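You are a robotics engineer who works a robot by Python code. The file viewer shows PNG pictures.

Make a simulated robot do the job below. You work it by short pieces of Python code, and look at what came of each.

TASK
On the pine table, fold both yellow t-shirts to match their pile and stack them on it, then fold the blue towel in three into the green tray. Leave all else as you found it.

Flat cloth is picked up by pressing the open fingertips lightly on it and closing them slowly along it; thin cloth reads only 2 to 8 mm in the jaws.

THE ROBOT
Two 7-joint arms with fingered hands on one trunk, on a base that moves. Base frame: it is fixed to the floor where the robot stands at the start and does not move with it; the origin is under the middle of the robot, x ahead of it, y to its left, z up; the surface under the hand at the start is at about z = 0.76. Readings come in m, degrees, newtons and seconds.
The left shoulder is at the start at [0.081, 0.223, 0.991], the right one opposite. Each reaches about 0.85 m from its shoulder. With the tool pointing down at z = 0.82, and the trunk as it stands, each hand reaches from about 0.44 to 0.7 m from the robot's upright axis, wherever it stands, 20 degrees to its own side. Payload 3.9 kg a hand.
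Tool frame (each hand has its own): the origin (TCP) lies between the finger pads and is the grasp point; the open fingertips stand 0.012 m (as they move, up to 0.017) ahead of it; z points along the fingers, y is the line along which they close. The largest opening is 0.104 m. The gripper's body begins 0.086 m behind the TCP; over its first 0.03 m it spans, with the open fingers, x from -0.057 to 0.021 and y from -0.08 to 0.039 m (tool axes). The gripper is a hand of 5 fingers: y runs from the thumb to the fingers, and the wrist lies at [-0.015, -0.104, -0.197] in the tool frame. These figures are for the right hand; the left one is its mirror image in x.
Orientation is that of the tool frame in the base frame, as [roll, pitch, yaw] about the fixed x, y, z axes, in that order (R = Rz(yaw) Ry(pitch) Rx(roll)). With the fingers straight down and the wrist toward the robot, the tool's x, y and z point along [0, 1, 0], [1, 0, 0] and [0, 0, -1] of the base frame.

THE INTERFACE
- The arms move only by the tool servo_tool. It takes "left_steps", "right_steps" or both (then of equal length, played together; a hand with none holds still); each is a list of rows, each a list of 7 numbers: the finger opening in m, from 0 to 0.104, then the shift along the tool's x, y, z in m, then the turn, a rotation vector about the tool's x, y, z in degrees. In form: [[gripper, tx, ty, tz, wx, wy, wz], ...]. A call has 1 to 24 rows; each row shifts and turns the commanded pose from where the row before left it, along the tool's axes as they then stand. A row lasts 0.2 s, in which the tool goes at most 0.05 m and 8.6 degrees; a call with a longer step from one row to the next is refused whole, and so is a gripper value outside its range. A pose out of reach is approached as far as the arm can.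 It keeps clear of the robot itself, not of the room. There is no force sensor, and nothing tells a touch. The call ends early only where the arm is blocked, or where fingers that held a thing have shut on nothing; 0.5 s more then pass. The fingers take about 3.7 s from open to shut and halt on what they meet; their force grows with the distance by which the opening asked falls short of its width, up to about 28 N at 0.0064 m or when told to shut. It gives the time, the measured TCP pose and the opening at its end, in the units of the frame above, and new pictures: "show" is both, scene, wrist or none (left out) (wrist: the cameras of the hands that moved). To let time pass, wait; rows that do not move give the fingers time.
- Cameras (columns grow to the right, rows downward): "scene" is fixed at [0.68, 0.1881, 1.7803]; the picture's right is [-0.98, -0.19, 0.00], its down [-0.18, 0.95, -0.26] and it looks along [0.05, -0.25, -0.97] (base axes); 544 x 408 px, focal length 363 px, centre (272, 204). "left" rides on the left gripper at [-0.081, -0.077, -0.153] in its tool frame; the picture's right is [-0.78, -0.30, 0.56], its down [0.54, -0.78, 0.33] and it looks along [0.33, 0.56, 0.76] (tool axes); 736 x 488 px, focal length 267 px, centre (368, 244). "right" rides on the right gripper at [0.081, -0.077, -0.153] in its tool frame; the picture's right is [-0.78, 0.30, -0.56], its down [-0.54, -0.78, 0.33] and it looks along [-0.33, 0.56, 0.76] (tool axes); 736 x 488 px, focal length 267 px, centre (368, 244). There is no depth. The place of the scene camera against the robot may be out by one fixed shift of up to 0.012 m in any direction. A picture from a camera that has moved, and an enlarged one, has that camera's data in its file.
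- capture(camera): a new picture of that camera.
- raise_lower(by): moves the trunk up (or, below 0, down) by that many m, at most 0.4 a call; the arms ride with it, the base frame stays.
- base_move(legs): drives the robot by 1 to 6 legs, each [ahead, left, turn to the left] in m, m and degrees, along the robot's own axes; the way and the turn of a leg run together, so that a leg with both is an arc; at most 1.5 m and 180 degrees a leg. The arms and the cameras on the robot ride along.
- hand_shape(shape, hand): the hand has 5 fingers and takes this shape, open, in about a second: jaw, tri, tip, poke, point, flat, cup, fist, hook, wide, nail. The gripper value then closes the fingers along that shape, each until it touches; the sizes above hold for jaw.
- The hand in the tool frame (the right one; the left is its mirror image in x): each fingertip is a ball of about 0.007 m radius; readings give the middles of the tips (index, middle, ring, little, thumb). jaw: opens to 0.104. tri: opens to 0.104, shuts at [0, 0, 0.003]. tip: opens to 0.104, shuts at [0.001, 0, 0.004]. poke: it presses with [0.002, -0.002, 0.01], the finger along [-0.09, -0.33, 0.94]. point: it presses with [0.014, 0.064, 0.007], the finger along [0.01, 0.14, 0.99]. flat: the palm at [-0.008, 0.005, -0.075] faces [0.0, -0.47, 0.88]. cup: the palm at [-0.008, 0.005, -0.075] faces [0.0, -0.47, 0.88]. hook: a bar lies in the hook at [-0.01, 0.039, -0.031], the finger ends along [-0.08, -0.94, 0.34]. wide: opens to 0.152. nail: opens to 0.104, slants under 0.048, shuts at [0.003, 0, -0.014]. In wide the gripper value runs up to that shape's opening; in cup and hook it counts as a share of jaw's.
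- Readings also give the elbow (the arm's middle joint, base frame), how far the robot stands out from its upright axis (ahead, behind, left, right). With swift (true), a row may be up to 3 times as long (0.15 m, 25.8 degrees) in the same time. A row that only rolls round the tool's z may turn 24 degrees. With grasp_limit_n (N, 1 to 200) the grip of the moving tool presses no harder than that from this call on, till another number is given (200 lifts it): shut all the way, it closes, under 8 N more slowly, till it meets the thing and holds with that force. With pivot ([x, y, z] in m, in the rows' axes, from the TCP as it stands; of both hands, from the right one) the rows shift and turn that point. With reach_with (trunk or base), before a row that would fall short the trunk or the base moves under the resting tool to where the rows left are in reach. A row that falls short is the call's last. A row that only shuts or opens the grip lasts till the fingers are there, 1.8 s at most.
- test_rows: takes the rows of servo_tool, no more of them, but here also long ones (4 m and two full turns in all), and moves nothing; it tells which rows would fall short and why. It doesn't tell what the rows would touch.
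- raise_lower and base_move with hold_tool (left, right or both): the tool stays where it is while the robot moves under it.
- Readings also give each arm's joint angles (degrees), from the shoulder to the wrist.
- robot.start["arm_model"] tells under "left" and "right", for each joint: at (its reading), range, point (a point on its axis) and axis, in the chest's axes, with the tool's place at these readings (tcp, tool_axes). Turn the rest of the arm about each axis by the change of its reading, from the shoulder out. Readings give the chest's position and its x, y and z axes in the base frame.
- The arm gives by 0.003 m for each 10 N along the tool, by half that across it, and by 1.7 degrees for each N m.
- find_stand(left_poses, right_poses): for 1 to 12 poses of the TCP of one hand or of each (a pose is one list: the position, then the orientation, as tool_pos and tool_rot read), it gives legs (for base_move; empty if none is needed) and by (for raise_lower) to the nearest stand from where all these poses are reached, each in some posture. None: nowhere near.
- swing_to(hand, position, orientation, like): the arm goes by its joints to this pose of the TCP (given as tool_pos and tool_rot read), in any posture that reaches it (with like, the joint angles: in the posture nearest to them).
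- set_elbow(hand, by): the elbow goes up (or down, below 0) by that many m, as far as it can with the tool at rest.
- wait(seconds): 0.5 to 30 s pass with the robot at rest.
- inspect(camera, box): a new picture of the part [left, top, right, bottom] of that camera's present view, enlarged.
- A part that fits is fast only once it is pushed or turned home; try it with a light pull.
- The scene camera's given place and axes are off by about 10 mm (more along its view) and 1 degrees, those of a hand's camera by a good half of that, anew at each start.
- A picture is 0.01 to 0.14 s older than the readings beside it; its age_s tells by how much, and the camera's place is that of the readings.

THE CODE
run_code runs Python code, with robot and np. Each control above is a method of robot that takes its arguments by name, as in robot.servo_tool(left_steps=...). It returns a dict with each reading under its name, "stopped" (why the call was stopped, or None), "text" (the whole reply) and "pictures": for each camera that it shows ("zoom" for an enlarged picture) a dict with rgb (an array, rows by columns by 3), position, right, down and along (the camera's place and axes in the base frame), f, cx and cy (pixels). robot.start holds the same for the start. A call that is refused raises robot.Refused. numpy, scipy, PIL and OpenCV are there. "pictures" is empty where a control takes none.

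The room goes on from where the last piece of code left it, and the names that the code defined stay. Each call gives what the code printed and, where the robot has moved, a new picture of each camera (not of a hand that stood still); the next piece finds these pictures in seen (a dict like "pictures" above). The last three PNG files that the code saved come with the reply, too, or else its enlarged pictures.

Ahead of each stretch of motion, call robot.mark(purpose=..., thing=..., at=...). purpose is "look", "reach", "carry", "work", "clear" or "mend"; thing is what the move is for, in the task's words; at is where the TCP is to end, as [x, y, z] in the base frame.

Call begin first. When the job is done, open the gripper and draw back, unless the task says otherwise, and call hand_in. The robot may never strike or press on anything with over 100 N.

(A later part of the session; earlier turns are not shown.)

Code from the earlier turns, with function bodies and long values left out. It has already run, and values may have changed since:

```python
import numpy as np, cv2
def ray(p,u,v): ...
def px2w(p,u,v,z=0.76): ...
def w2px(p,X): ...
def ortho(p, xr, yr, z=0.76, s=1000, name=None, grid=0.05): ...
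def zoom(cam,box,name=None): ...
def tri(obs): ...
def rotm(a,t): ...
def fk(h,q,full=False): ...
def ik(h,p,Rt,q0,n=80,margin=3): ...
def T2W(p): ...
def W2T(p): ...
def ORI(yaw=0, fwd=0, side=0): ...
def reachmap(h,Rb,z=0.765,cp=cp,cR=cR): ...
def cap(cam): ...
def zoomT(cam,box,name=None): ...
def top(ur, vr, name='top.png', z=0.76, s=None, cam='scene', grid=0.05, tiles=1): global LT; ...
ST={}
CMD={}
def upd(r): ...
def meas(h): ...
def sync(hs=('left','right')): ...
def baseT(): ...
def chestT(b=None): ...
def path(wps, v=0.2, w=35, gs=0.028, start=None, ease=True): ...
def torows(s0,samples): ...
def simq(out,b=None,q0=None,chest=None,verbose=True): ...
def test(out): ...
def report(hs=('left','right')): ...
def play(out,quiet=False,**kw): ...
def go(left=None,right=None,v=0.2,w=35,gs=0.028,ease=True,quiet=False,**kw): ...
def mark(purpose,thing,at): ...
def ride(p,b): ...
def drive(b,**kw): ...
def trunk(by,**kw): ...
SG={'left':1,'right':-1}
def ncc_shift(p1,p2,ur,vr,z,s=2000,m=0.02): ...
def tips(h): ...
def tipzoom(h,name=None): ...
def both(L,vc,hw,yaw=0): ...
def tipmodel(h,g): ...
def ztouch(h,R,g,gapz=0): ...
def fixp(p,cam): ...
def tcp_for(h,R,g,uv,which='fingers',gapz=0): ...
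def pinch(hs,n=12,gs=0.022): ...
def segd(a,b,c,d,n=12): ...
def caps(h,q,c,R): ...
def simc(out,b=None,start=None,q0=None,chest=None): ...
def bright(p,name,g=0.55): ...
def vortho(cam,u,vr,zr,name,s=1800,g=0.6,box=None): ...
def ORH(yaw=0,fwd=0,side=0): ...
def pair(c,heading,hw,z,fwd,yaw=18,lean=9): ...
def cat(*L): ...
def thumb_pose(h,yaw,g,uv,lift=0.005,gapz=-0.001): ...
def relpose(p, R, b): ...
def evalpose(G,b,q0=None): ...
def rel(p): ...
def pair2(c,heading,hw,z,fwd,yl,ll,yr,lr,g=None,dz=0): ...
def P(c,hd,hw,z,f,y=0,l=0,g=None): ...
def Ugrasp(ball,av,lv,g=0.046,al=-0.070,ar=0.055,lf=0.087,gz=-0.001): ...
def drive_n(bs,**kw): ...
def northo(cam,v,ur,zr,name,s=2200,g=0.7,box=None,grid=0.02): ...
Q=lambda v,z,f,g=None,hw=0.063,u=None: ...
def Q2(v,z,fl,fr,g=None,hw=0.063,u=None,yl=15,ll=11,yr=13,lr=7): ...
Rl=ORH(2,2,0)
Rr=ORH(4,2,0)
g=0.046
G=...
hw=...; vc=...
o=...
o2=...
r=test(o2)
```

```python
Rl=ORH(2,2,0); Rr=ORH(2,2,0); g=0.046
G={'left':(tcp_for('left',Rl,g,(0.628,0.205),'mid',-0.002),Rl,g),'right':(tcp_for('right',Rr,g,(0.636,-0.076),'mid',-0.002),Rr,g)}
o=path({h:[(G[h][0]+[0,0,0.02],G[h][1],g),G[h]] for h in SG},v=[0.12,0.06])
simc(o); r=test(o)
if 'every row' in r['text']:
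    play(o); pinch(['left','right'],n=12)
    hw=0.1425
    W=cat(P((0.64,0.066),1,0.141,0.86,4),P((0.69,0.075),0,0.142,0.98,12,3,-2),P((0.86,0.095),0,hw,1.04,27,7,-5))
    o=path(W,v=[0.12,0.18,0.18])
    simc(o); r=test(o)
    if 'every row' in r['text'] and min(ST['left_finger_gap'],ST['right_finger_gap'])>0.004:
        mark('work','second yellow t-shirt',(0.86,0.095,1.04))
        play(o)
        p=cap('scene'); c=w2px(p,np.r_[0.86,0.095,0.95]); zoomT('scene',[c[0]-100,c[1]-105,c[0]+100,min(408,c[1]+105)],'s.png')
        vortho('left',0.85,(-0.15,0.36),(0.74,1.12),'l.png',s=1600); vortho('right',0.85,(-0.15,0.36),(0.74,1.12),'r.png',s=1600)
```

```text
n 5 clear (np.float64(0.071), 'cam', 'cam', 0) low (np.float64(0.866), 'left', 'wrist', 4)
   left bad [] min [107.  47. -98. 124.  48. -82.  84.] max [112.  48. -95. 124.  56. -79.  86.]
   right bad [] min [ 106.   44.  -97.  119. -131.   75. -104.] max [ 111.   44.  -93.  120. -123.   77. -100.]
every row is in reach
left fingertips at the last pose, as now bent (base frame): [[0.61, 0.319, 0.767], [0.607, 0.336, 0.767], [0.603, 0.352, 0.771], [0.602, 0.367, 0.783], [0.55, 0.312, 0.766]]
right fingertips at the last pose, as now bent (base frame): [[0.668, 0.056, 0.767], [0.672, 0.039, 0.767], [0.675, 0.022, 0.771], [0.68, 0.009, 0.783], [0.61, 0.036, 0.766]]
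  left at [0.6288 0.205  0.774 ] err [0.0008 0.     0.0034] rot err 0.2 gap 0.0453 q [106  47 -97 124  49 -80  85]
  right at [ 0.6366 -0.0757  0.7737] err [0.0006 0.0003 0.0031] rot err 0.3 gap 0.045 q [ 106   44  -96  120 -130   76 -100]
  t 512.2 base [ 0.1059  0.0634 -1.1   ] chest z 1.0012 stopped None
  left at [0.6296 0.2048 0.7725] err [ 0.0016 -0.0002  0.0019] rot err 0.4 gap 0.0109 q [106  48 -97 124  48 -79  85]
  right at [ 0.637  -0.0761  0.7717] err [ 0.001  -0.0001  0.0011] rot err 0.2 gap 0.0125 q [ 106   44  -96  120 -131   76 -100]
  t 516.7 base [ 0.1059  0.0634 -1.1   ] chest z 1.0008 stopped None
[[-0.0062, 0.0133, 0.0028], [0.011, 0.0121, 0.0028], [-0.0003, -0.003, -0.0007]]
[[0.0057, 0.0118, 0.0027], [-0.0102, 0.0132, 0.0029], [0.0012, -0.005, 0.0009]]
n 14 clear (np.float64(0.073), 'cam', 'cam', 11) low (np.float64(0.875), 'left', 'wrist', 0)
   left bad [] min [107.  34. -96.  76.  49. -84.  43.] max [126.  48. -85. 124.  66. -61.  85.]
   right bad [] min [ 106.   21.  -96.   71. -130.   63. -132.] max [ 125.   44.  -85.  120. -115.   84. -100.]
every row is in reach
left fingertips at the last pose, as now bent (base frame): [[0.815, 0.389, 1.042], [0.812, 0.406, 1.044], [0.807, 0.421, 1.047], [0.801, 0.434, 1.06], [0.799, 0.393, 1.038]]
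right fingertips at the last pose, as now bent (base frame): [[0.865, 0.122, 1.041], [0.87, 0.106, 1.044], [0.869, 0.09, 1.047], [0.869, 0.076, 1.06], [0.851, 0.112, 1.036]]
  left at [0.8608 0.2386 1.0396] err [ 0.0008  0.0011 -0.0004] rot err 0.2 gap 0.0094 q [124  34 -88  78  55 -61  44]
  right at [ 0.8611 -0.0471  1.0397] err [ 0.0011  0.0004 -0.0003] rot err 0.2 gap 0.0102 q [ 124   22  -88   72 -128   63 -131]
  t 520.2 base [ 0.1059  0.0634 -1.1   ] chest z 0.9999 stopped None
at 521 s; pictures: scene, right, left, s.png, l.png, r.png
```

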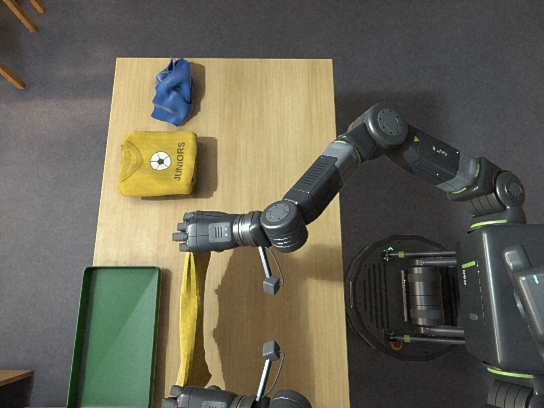

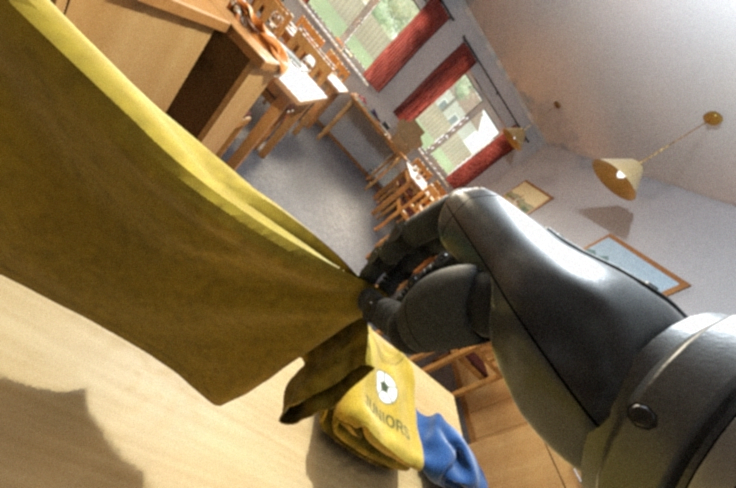

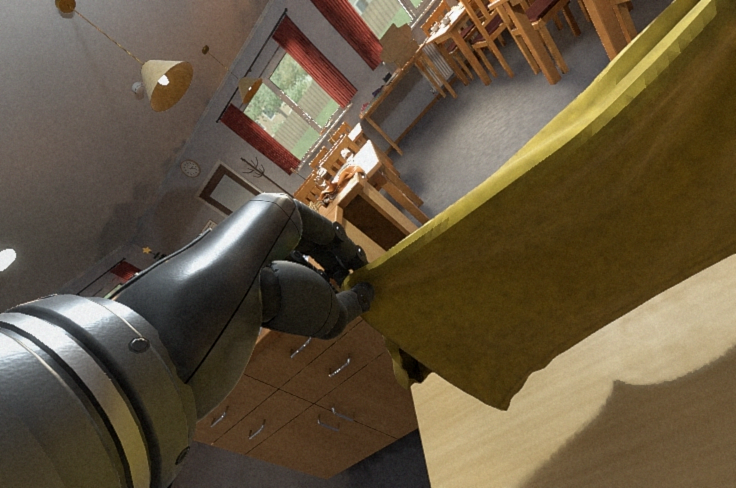

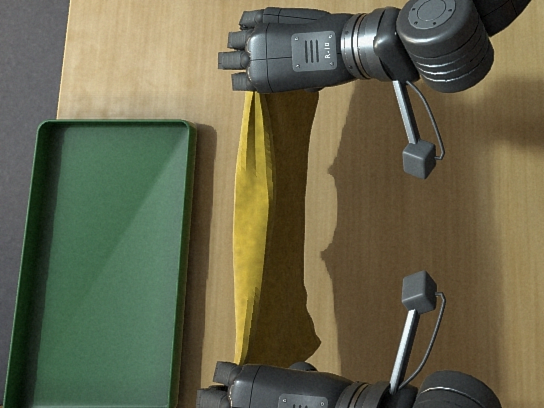

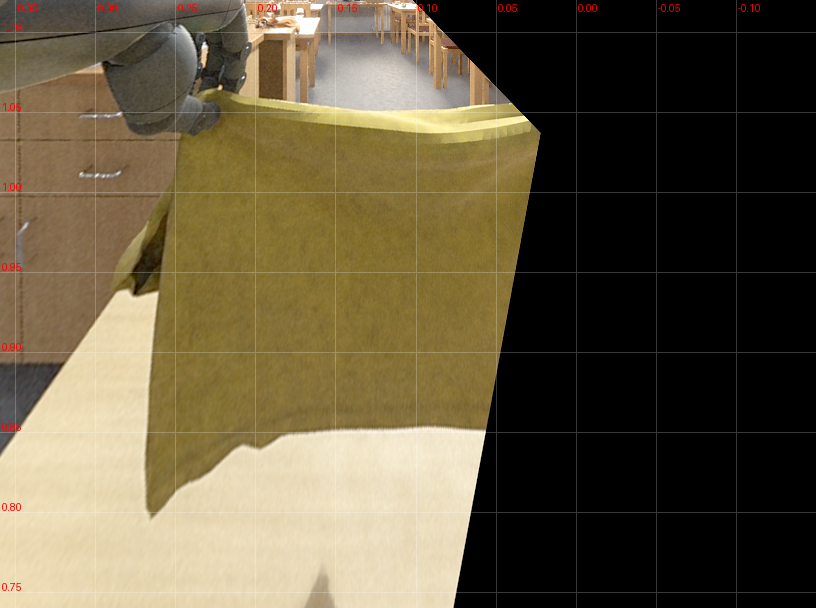

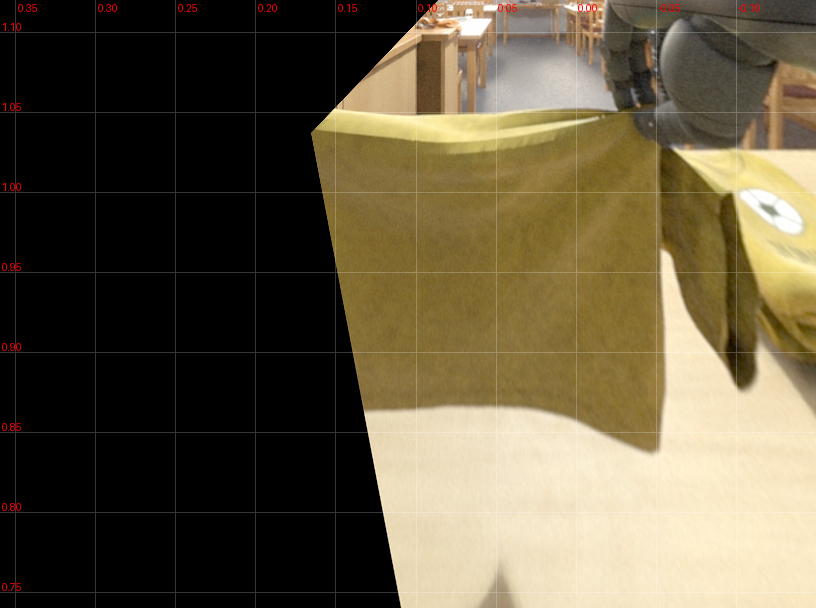

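```python
hw=0.1445
W=cat(P((0.89,0.10),0,hw,0.995,30,8,-6),P((0.83,0.11),-3,hw,0.96,27,8,-7),P((0.76,0.12),-6,hw,0.925,24,8,-6),P((0.67,0.133),-10,hw,0.855,20,6,-3),P((0.608,0.142),-12,hw,0.79,15,4,0))
o=path(W,v=[0.14,0.14,0.15,0.15,0.12])
simc(o); r=test(o)
if 'every row' in r['text']:
    mark('work','second yellow t-shirt',(0.608,0.142,0.79))
    play(o)
    top((0.48,0.92),(-0.2,0.35),'top.png',z=0.772,tiles=2)
```

```text
n 17 clear (np.float64(0.071), 'cam', 'cam', 4) low (np.float64(0.865), 'left', 'wrist', 16)
   left bad [] min [104.  33. -97.  74.  41. -58.  44.] max [122.  71. -89. 129.  53. -51.  61.]
   right bad [] min [ 104.   20.  -97.   68. -143.   57. -131.] max [ 122.   28.  -88.  131. -129.  106.  -71.]
every row is in reach
left fingertips at the last pose, as now bent (base frame): [[0.587, 0.39, 0.788], [0.587, 0.407, 0.789], [0.585, 0.424, 0.792], [0.585, 0.439, 0.804], [0.572, 0.397, 0.788]]
right fingertips at the last pose, as now bent (base frame): [[0.581, 0.114, 0.789], [0.582, 0.097, 0.79], [0.577, 0.081, 0.792], [0.577, 0.066, 0.804], [0.565, 0.108, 0.787]]
  left at [0.6388 0.2833 0.7893] err [ 0.0008 -0.     -0.0007] rot err 0.3 gap 0.0077 q [102  71 -96 129  40 -52  61]
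  right at [ 0.5785 -0.0002  0.7895] err [ 0.0006 -0.0009 -0.0005] rot err 0.3 gap 0.0101 q [ 113   22 -106  131 -138   99  -64]
  t 527.7 base [ 0.106   0.0634 -1.    ] chest z 1.0016 stopped None
top.png u=0.920-row/2000, v=0.350-col/2000
at 528 s; pictures: scene, right, left, top.png
```

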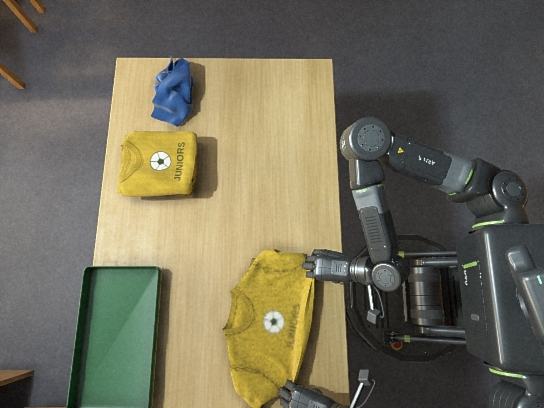

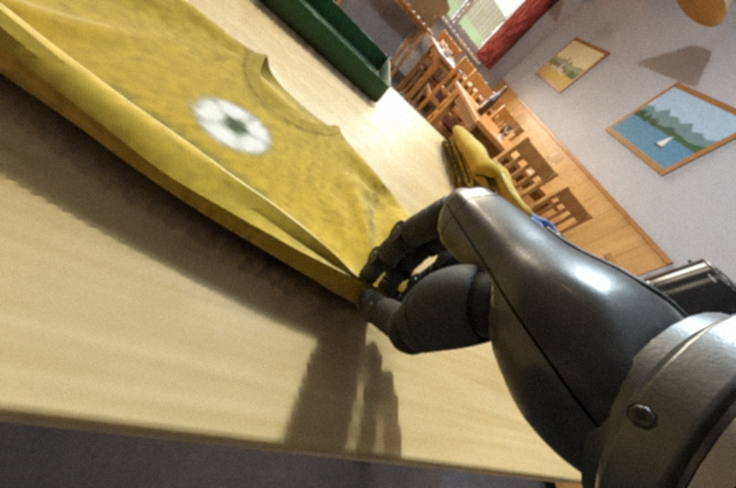

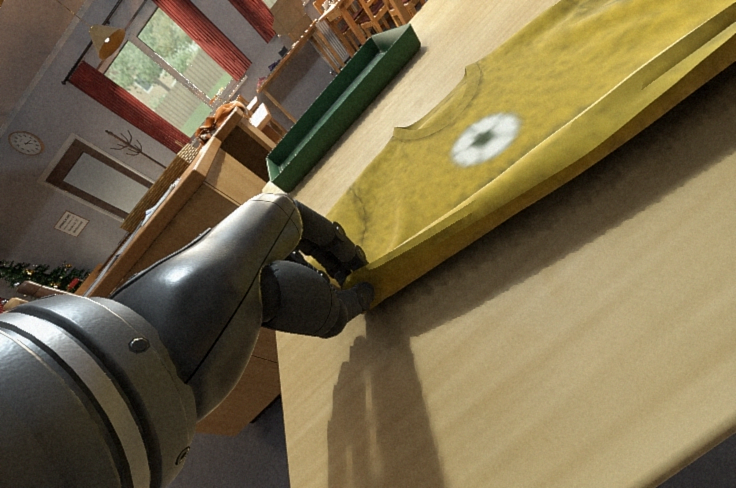

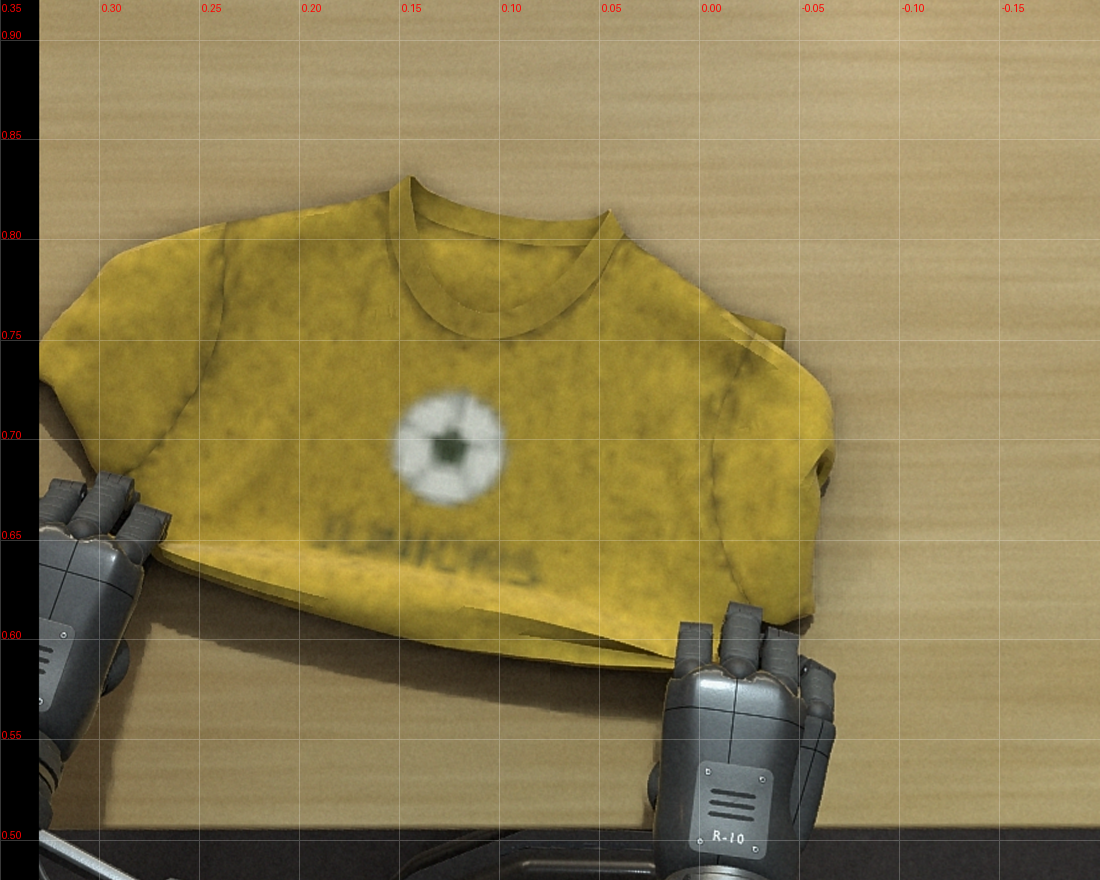

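```python
a=np.array([np.cos(np.radians(-12)),np.sin(np.radians(-12))]); N=np.array([0.608,0.142])
ball=np.array([0.688,0.128]); th=np.radians(-11); av=np.array([np.cos(th),np.sin(th)]); lv=np.array([-np.sin(th),np.cos(th)])
Rl=ORH(66,3,-12); Rr=ORH(89,1.5,7)
G=Ugrasp(ball,av,lv,al=-0.073,ar=0.06)
B=(0.285,-0.425,60)
pre={h:relpose(G[h][0]+np.r_[-SG[h]*0.012*av-0.035*lv,0.12],G[h][1],B) for h in SG}
W=cat(P(N-0.004*a,-12,hw,0.781,13,4,0),P(N-0.012*a,-12,hw,0.781,10,4,0,0.028),P(N-0.028*a,-12,hw,0.785,3,4,0,0.03),P(N-0.028*a,-12,hw,0.835,-2,4,0,0.04))
o=path(W,v=[0.05,0.05,0.06,0.12])
o2=path({h:[(pre[h][0],pre[h][1],0.046)] for h in SG},v=0.2,start={h:o[h][-1] for h in SG})
oo={h:o[h]+o2[h] for h in SG}
simc(oo); r=test(oo)
if 'every row' in r['text']:
    mark('clear','second yellow t-shirt',(0.58,0.148,0.835)); play(o,quiet=True)
    mark('reach','second yellow t-shirt',G['left'][0]); play(o2); drive(B); report()
    top((0.52,0.86),(-0.1,0.22),'l.png',z=0.775,cam='left',grid=0.02,s=2400)
    top((0.52,0.86),(-0.1,0.22),'r.png',z=0.775,cam='right',grid=0.02,s=2400)
    top((0.52,0.86),(-0.1,0.34),'s.png',z=0.775,grid=0.02,s=2400)
```

```text
n 19 clear (np.float64(0.039), 'cam', 'cam', 18) low (np.float64(0.86), 'left', 'wrist', 1)
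   left bad [] min [102.  20. -96. 107.  41. -84.  45.] max [117.  71. -89. 128.  73. -51.  99.]
   right bad [] min [ 112.   22. -107.   98. -138.   61. -159.] max [117.  52. -87. 130. -89.  99. -63.]
every row is in reach
left fingertips at the last pose, as now bent (base frame): [[0.642, 0.139, 0.89], [0.636, 0.155, 0.887], [0.628, 0.169, 0.887], [0.625, 0.186, 0.895], [0.626, 0.14, 0.892]]
right fingertips at the last pose, as now bent (base frame): [[0.709, 0.016, 0.889], [0.72, 0.003, 0.888], [0.727, -0.013, 0.889], [0.738, -0.024, 0.899], [0.699, 0.001, 0.891]]
  left at [0.6434 0.0225 0.8922] err [ 0.0006  0.0004 -0.0002] rot err 0.2 gap 0.0446 q [118  20 -89 108  63 -84  99]
  right at [ 0.6924 -0.1277  0.8919] err [ 0.0012 -0.0006 -0.0004] rot err 0.2 gap 0.0461 q [ 113   52  -85   99  -90   62 -158]
  t 533.3 base [ 0.1059  0.0634 -1.1   ] chest z 1.0011 stopped None
base [ 0.2922 -0.4348 60.2   ] None
  left at [0.5838 0.0173 0.8917] err [0. 0. 0.] rot err 0.0 gap 0.0446 q [118  20 -89 108  63 -84  99]
  right at [ 0.7389 -0.0128  0.8913] err [0. 0. 0.] rot err 0.0 gap 0.0461 q [ 113   52  -85   99  -90   62 -158]
  t 537.0 base [ 0.2922 -0.4348 60.2   ] chest z 1.0011 stopped None
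l.png u=0.860-row/2400, v=0.220-col/2400
r.png u=0.860-row/2400, v=0.220-col/2400
s.png u=0.860-row/2400, v=0.340-col/2400
at 537 s; pictures: scene, right, left, l.png, r.png, s.png
```

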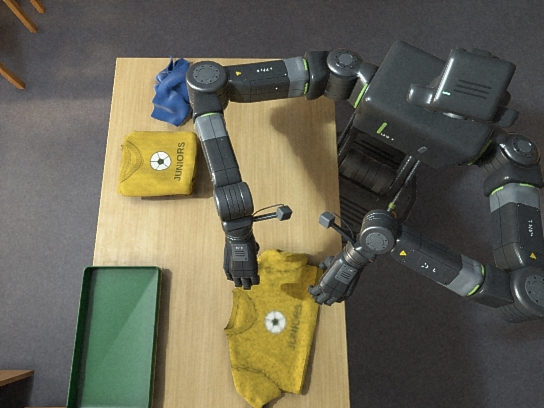

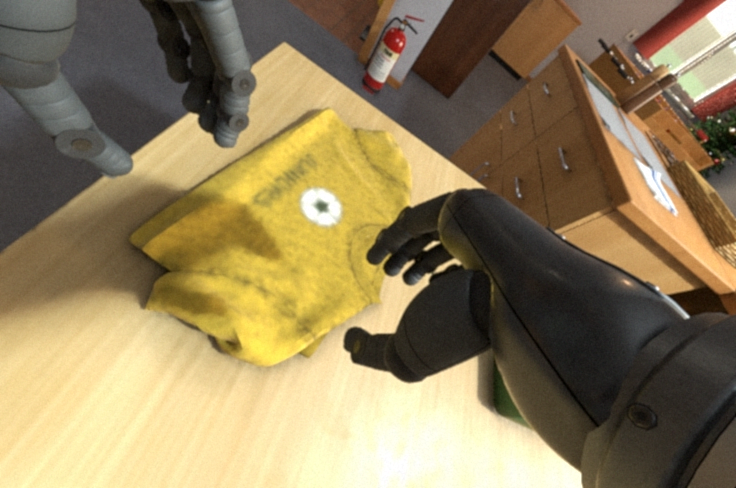

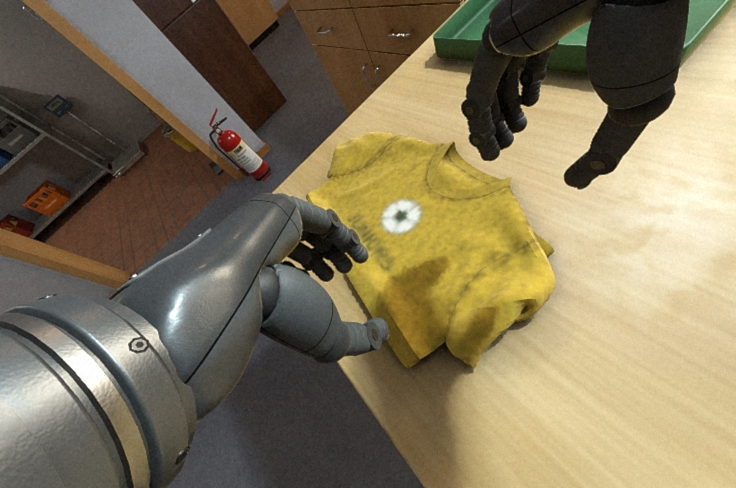

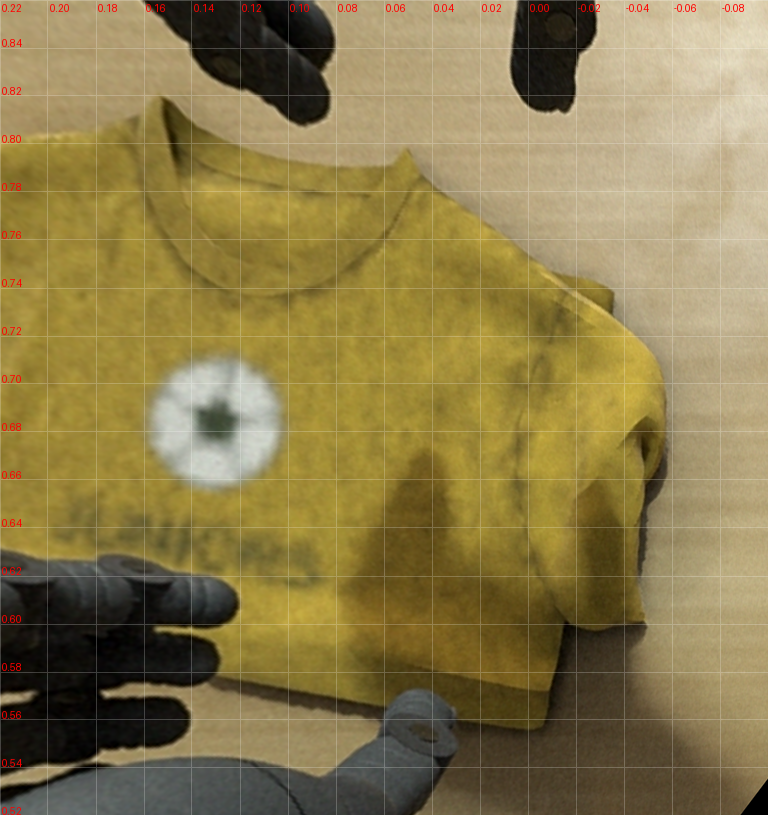

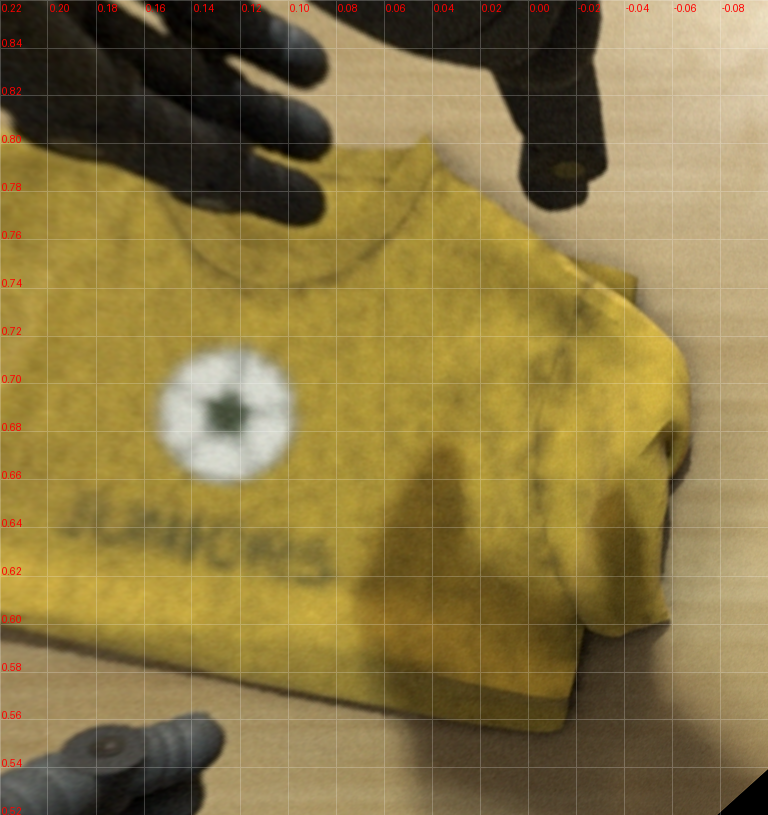

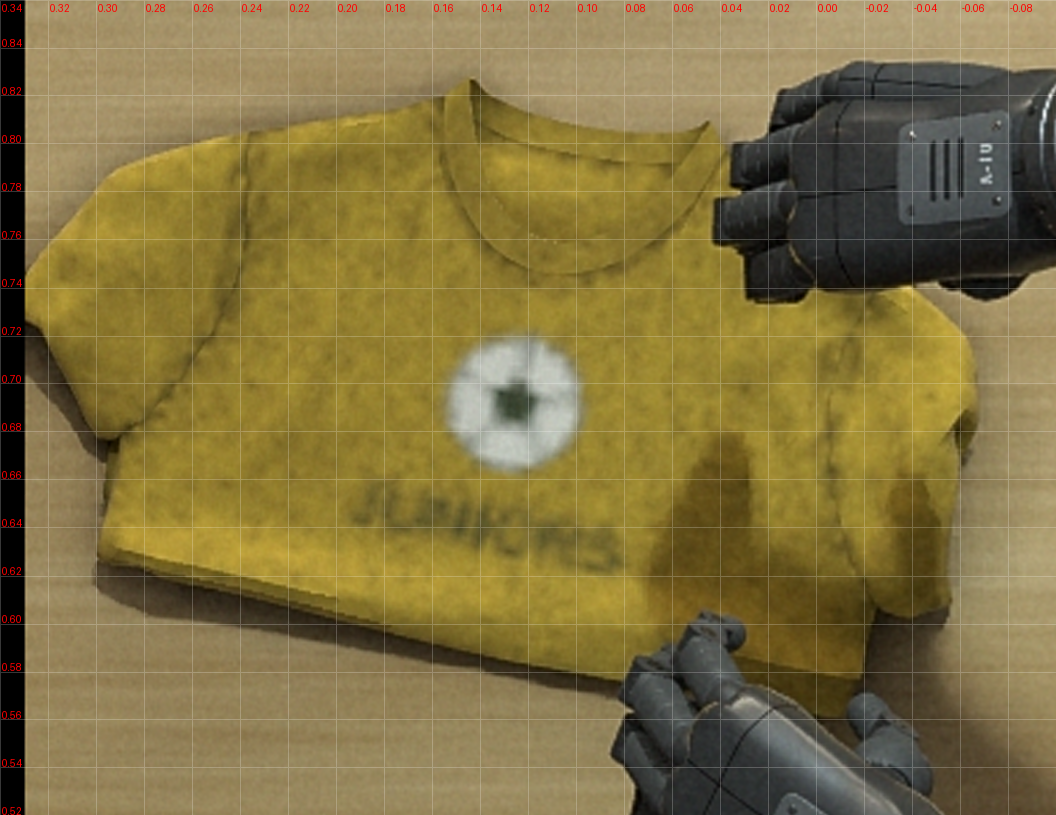

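```python
ball=np.array([0.686,0.127]); g=0.046; th=np.radians(-11.5); av=np.array([np.cos(th),np.sin(th)]); lv=np.array([-np.sin(th),np.cos(th)])
Rl=ORH(68,3,-10); Rr=ORH(87,1.5,5)
G={'left':(tcp_for('left',Rl,g,ball-0.078*av-0.083*lv,'mid',-0.001),Rl,g),'right':(tcp_for('right',Rr,g,ball+0.058*av-0.083*lv,'mid',-0.001),Rr,g)}
for h in SG: print((tipmodel(h,g)@G[h][1].T+G[h][0]).round(3).tolist())
o=path({h:[(G[h][0]+[0,0,0.035],G[h][1],g),G[h]] for h in SG},v=[0.15,0.06])
simc(o); r=test(o)
if 'every row' in r['text']:
    play(o); pinch(['left','right'],n=14)
    tipzoom('left','l.png'); tipzoom('right','r.png')
```

```text
[[0.611, 0.087, 0.771], [0.595, 0.094, 0.768], [0.58, 0.101, 0.769], [0.565, 0.107, 0.778], [0.582, 0.032, 0.768]]
[[0.722, 0.065, 0.769], [0.738, 0.064, 0.768], [0.755, 0.064, 0.77], [0.771, 0.064, 0.781], [0.724, 0.003, 0.768]]
n 8 clear (np.float64(0.001), 'cam', 'cam', 7) low (np.float64(0.861), 'left', 'wrist', 7)
   left bad [] min [106.  19. -98. 101.  49. -82.  98.] max [116.  21. -90. 107.  61. -76. 101.]
   right bad [] min [ 103.   44.  -92.   94. -105.   50. -158.] max [ 112.   51.  -86.   98.  -92.   60. -150.]
every row is in reach
left fingertips at the last pose, as now bent (base frame): [[0.583, 0.197, 0.771], [0.567, 0.202, 0.768], [0.55, 0.205, 0.769], [0.535, 0.21, 0.779], [0.565, 0.14, 0.768]]
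right fingertips at the last pose, as now bent (base frame): [[0.697, 0.198, 0.77], [0.713, 0.2, 0.769], [0.731, 0.202, 0.771], [0.746, 0.206, 0.782], [0.711, 0.138, 0.769]]
  left at [0.5929 0.0612 0.7765] err [-0.0001 -0.      0.0044] rot err 0.4 gap 0.0451 q [106  20 -97 101  49 -76 100]
  right at [0.7258 0.0345 0.7751] err [-0.0005  0.0004  0.0032] rot err 0.2 gap 0.0467 q [ 102   44  -91   94 -105   50 -151]
  t 539.0 base [ 0.2922 -0.4348 60.2   ] chest z 1.0018 stopped None
  left at [0.5935 0.0624 0.7759] err [0.0005 0.0012 0.0038] rot err 0.5 gap 0.0122 q [106  20 -98 102  48 -76 100]
  right at [0.7252 0.0355 0.7749] err [-0.0011  0.0014  0.003 ] rot err 0.6 gap 0.0106 q [ 102   45  -91   94 -106   50 -150]
  t 543.1 base [ 0.2922 -0.4348 60.2   ] chest z 1.0015 stopped None
[[-0.0062, 0.013, 0.0037], [0.0109, 0.0127, 0.0029], [-0.0023, -0.0048, -0.0003]]
[[0.0075, 0.0123, 0.0043], [-0.0117, 0.0125, 0.0035], [0.0018, -0.0074, 0.0014]]
at 543 s; pictures: scene, right, left, l.png, r.png
```

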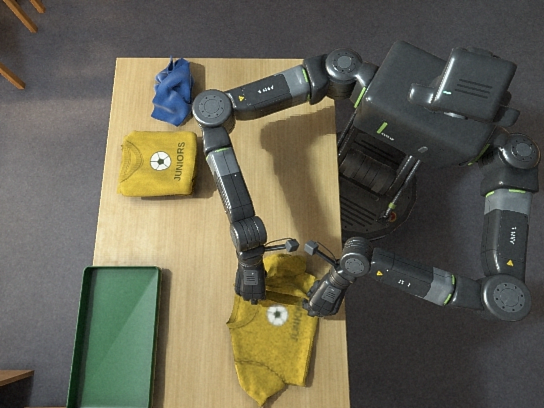

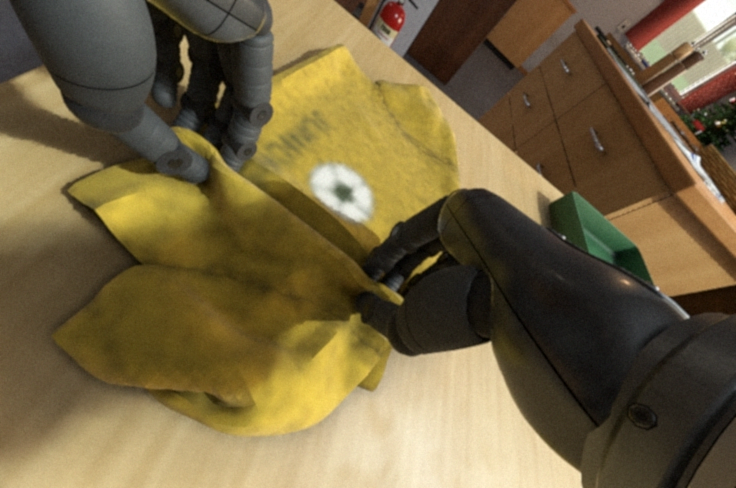

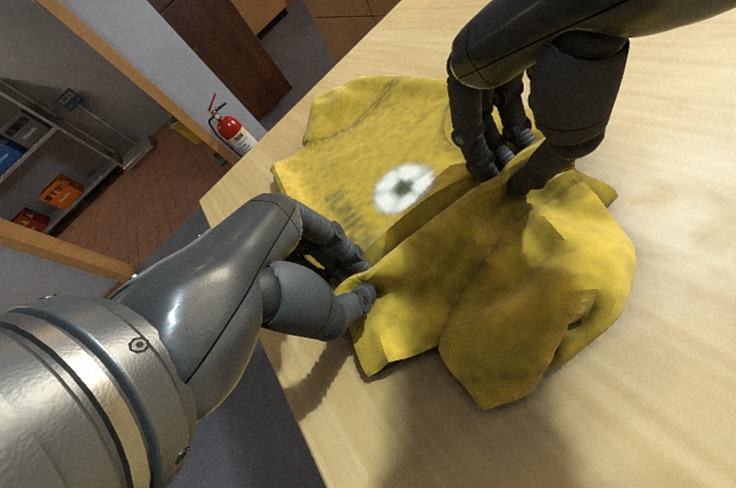

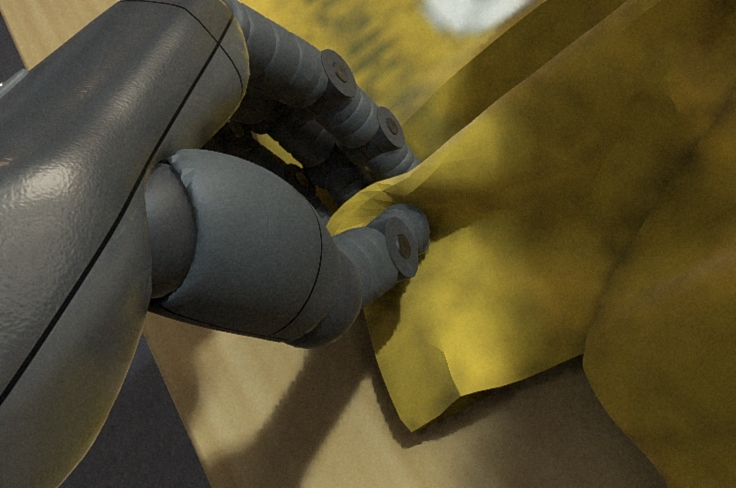

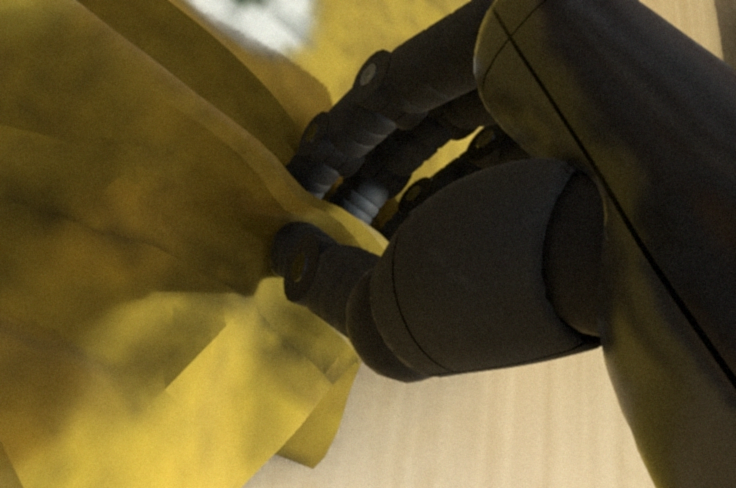

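```python
b=baseT(); hd=b[2]; fw=np.array([np.cos(np.radians(hd)),np.sin(np.radians(hd))])
cen=b[:2]+0.585*fw
Qc=lambda c,hd,z,f,hw=0.0685,g=None: pair2(c,hd,hw,z,f,13,10,12,6,g)
W=cat(pair2((0.663,0.07),78,0.068,0.86,3,12,10.5,10,6),Qc((0.655,0.10),75,0.98,9),Qc((0.625,0.10),69,1.11,15),Qc(cen,hd,1.245,24,0.069))
o=path(W,v=[0.10,0.15,0.16,0.16])
simc(o); r=test(o)
if 'every row' in r['text']:
    mark('carry','second yellow t-shirt',np.r_[cen,1.245])
    play(o)
    bright(zoomT('left',[300,130,700,488]),'l.png'); bright(zoomT('right',[36,130,436,488]),'r.png')
```

```text
n 19 clear (np.float64(0.002), 'cam', 'cam', 0) low (np.float64(0.869), 'left', 'wrist', 0)
   left bad [] min [106.  19. -97.  74.  50. -81.  41.] max [143.  25. -73. 101.  81. -76. 100.]
   right bad [] min [ 102.   24.  -91.   74. -104.   51. -157.] max [ 147.   44.  -79.   93.  -93.   81. -138.]
every row is in reach
left fingertips at the last pose, as now bent (base frame): [[0.506, 0.21, 1.247], [0.491, 0.219, 1.247], [0.476, 0.225, 1.246], [0.46, 0.23, 1.257], [0.492, 0.197, 1.243]]
right fingertips at the last pose, as now bent (base frame): [[0.619, 0.17, 1.247], [0.637, 0.167, 1.246], [0.651, 0.162, 1.248], [0.667, 0.154, 1.259], [0.621, 0.151, 1.242]]
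  left at [0.5218 0.1072 1.2458] err [-0.0013  0.0001  0.0008] rot err 0.2 gap 0.0091 q [144  25 -73  74  81 -82  41]
  right at [0.6417 0.0383 1.2454] err [-0.0012 -0.0002  0.0004] rot err 0.3 gap 0.0082 q [ 148   24  -79   74  -97   80 -139]
  t 550.3 base [ 0.2922 -0.4348 60.2   ] chest z 1.0002 stopped None
at 551 s; pictures: scene, right, left, l.png, r.png
```

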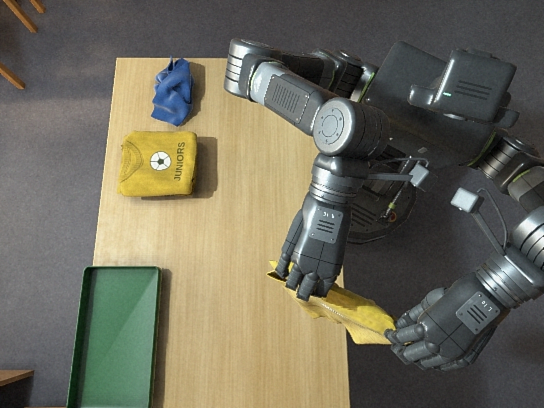

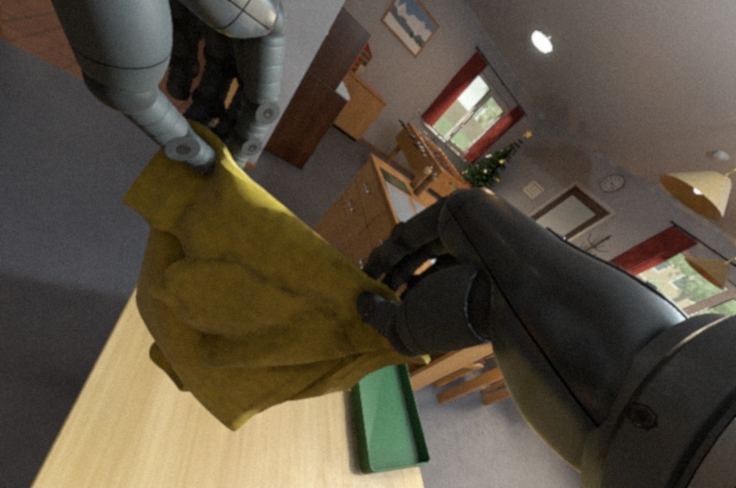

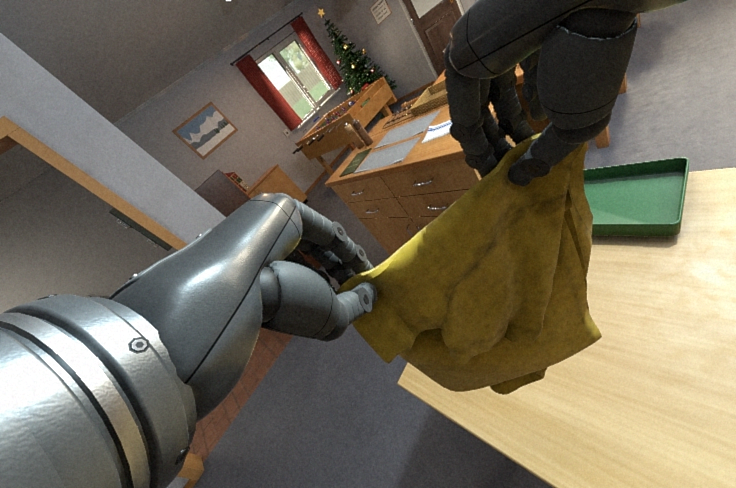

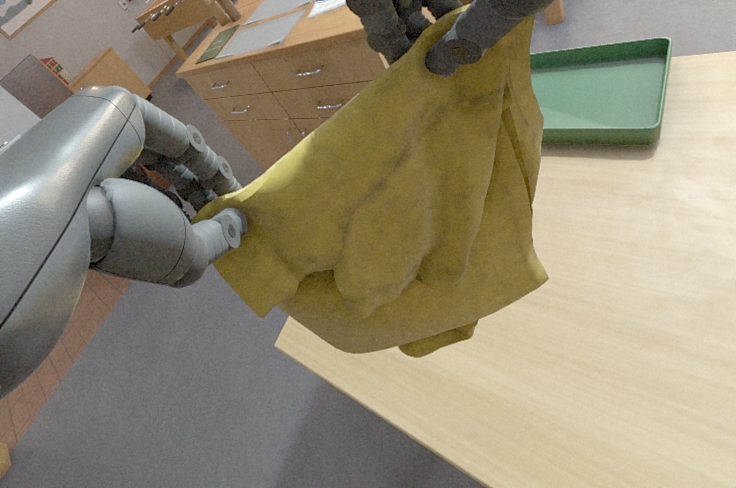

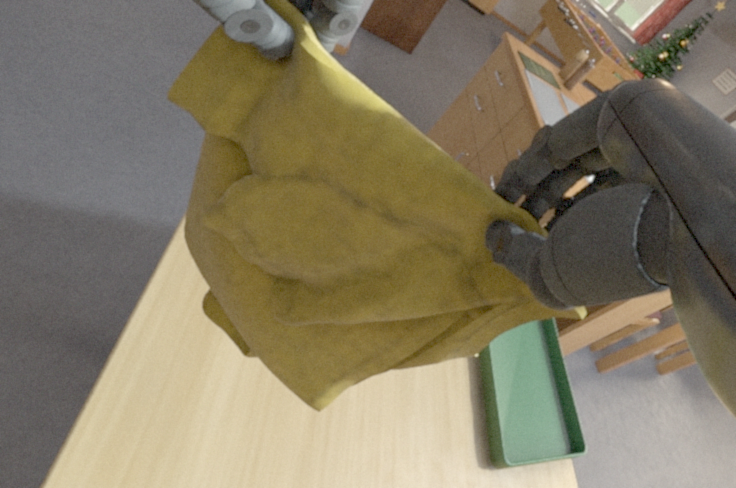

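```python
mark('carry','second yellow t-shirt',(1.0,-0.35,1.245))
drive_n([(0.15,-0.71,68),(0.42,-1.0,78),(1.0,-0.935,90)]); report()
northo('scene',CMD['left'][0][1]+0.012,(0.86,1.18),(0.84,1.28),'s.png',box=[10,10,200,165])
top((0.86,1.2),(-0.48,-0.16),'l.png',z=0.825,cam='left',grid=0.02,s=2200)
top((0.86,1.2),(-0.48,-0.16),'r.png',z=0.825,cam='right',grid=0.02,s=2200)
```

```text
base [ 0.9955 -0.9293 90.3   ] None
  left at [ 0.9174 -0.3432  1.2456] err [0. 0. 0.] rot err 0.0 gap 0.0091 q [144  25 -73  74  81 -82  41]
  right at [ 1.0554 -0.3415  1.2452] err [0. 0. 0.] rot err 0.0 gap 0.0082 q [ 148   24  -79   74  -97   80 -139]
  t 558.2 base [ 0.9955 -0.9293 90.3   ] chest z 1.0002 stopped None
l.png u=1.200-row/2200, v=-0.160-col/2200
r.png u=1.200-row/2200, v=-0.160-col/2200
at 559 s; pictures: scene, right, left, s.png, l.png, r.png
```

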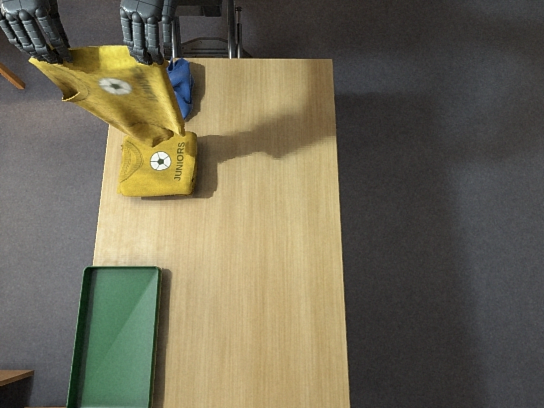

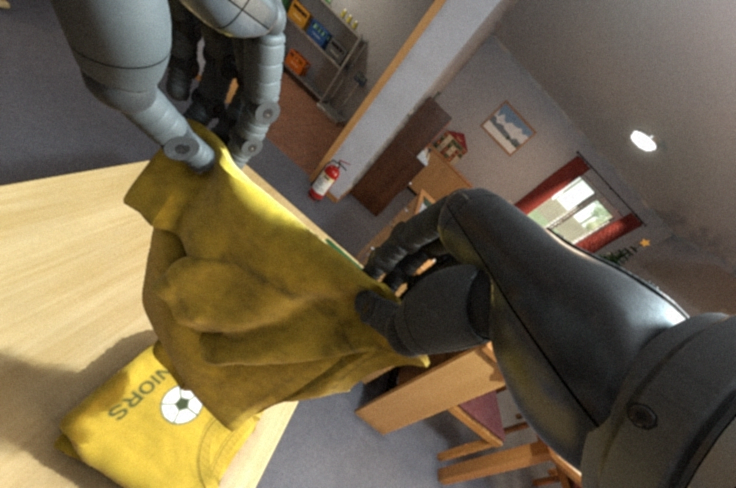

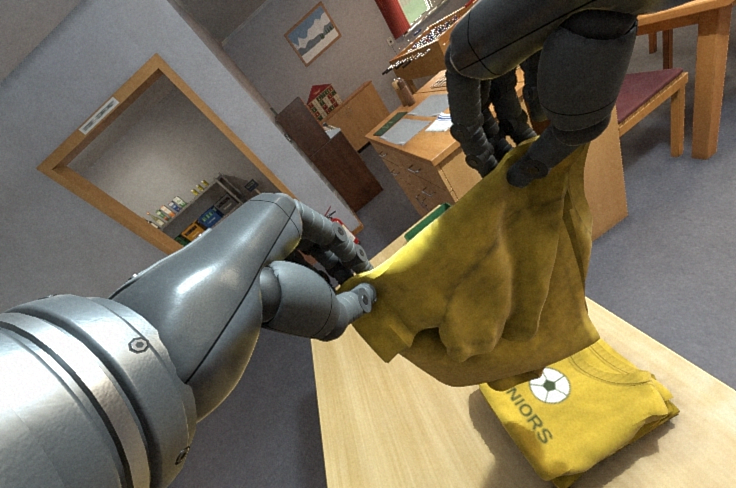

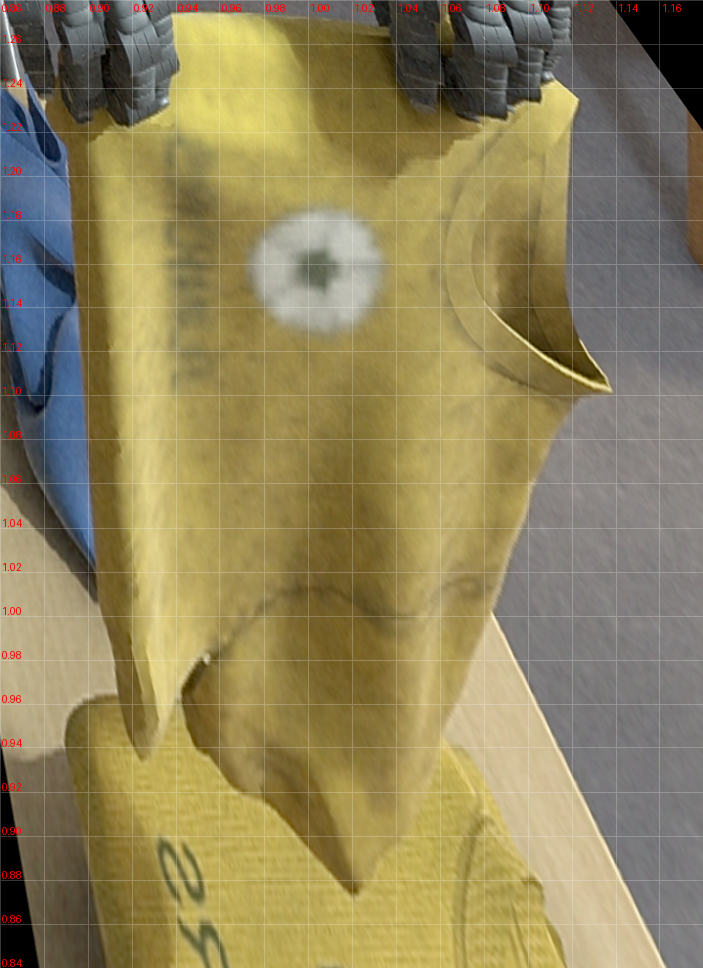

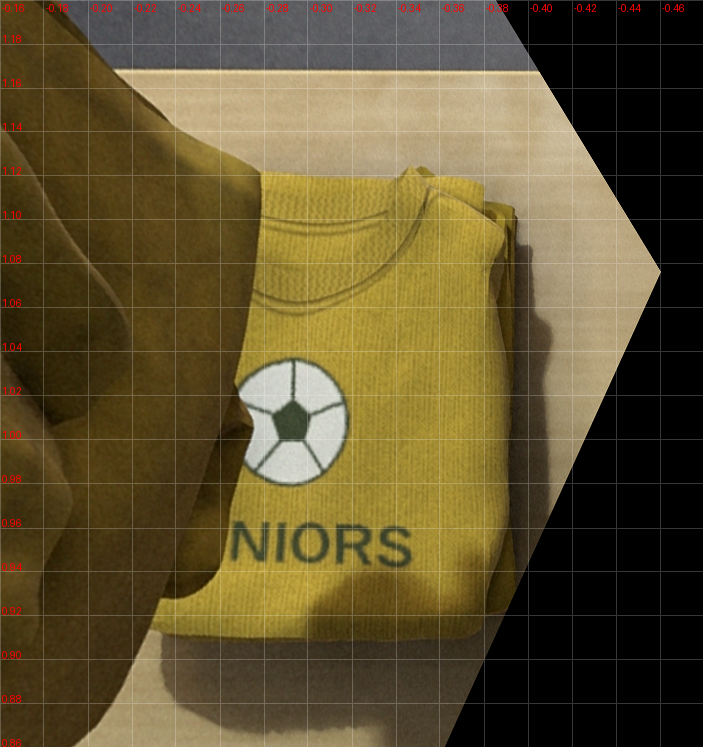

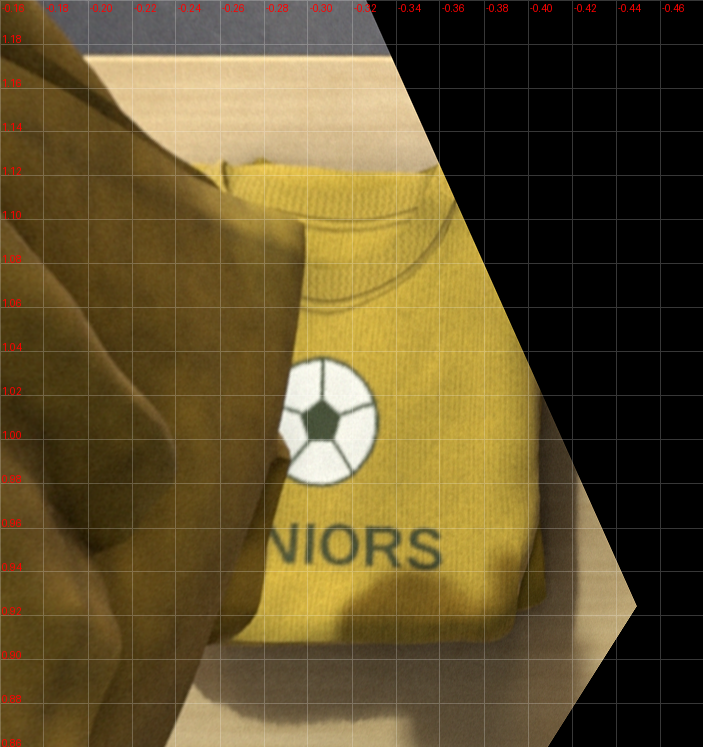

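```python
uc=1.003
Q=lambda v,z,f,g=None,hw=0.069,u=None: pair2((uc if u is None else u,v),90,hw,z,f,13,10,12,6,g)
W=cat(Q(-0.44,1.21,19),Q(-0.44,1.165,18),Q(-0.40,1.143,18),Q(-0.355,1.098,18),Q(-0.315,1.062,18),Q(-0.255,1.025,19),Q(-0.175,1.0,21))
o=path(W,v=[0.12,0.1,0.1,0.1,0.1,0.1,0.1])
simc(o); r=test(o)
if 'every row' in r['text']:
    mark('carry','second yellow t-shirt',(uc,-0.175,1.0))
    play(o)
    top((0.86,1.2),(-0.44,-0.12),'l.png',z=0.84,cam='left',grid=0.02,s=2200)
    top((0.86,1.2),(-0.44,-0.12),'r.png',z=0.84,cam='right',grid=0.02,s=2200)
    top((0.86,1.2),(-0.46,-0.1),'s.png',z=0.84,cam='scene',grid=0.02,s=2200)
```

```text
n 24 clear (np.float64(0.013), 'cam', 'cam', 23) low (np.float64(1.019), 'left', 'fore', 23)
   left bad [] min [118.  21. -83.  66.  68. -89.  38.] max [146.  34. -71. 102.  87. -54.  60.]
   right bad [] min [ 122.   24.  -90.   69. -112.   54. -138.] max [ 151.   37.  -77.  103.  -91.   89. -121.]
every row is in reach
left fingertips at the last pose, as now bent (base frame): [[0.957, 0.014, 1.001], [0.94, 0.014, 1.0], [0.924, 0.011, 0.999], [0.908, 0.009, 1.011], [0.952, -0.002, 0.999]]
right fingertips at the last pose, as now bent (base frame): [[1.075, 0.036, 1.001], [1.092, 0.043, 1.0], [1.108, 0.043, 1.001], [1.124, 0.047, 1.013], [1.086, 0.022, 0.997]]
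  left at [ 0.9342 -0.1759  1.0001] err [ 0.0002 -0.0009  0.0001] rot err 0.2 gap 0.009 q [118  21 -83  67  68 -55  39]
  right at [ 1.0719 -0.1756  0.9995] err [-0.0001 -0.0006 -0.0005] rot err 0.4 gap 0.0082 q [ 122   25  -90   70 -112   55 -137]
  t 564.3 base [ 0.9956 -0.9293 90.3   ] chest z 1.0008 stopped None
l.png u=1.200-row/2200, v=-0.120-col/2200
r.png u=1.200-row/2200, v=-0.120-col/2200
s.png u=1.200-row/2200, v=-0.100-col/2200
at 565 s; pictures: scene, right, left, l.png, r.png, s.png
```

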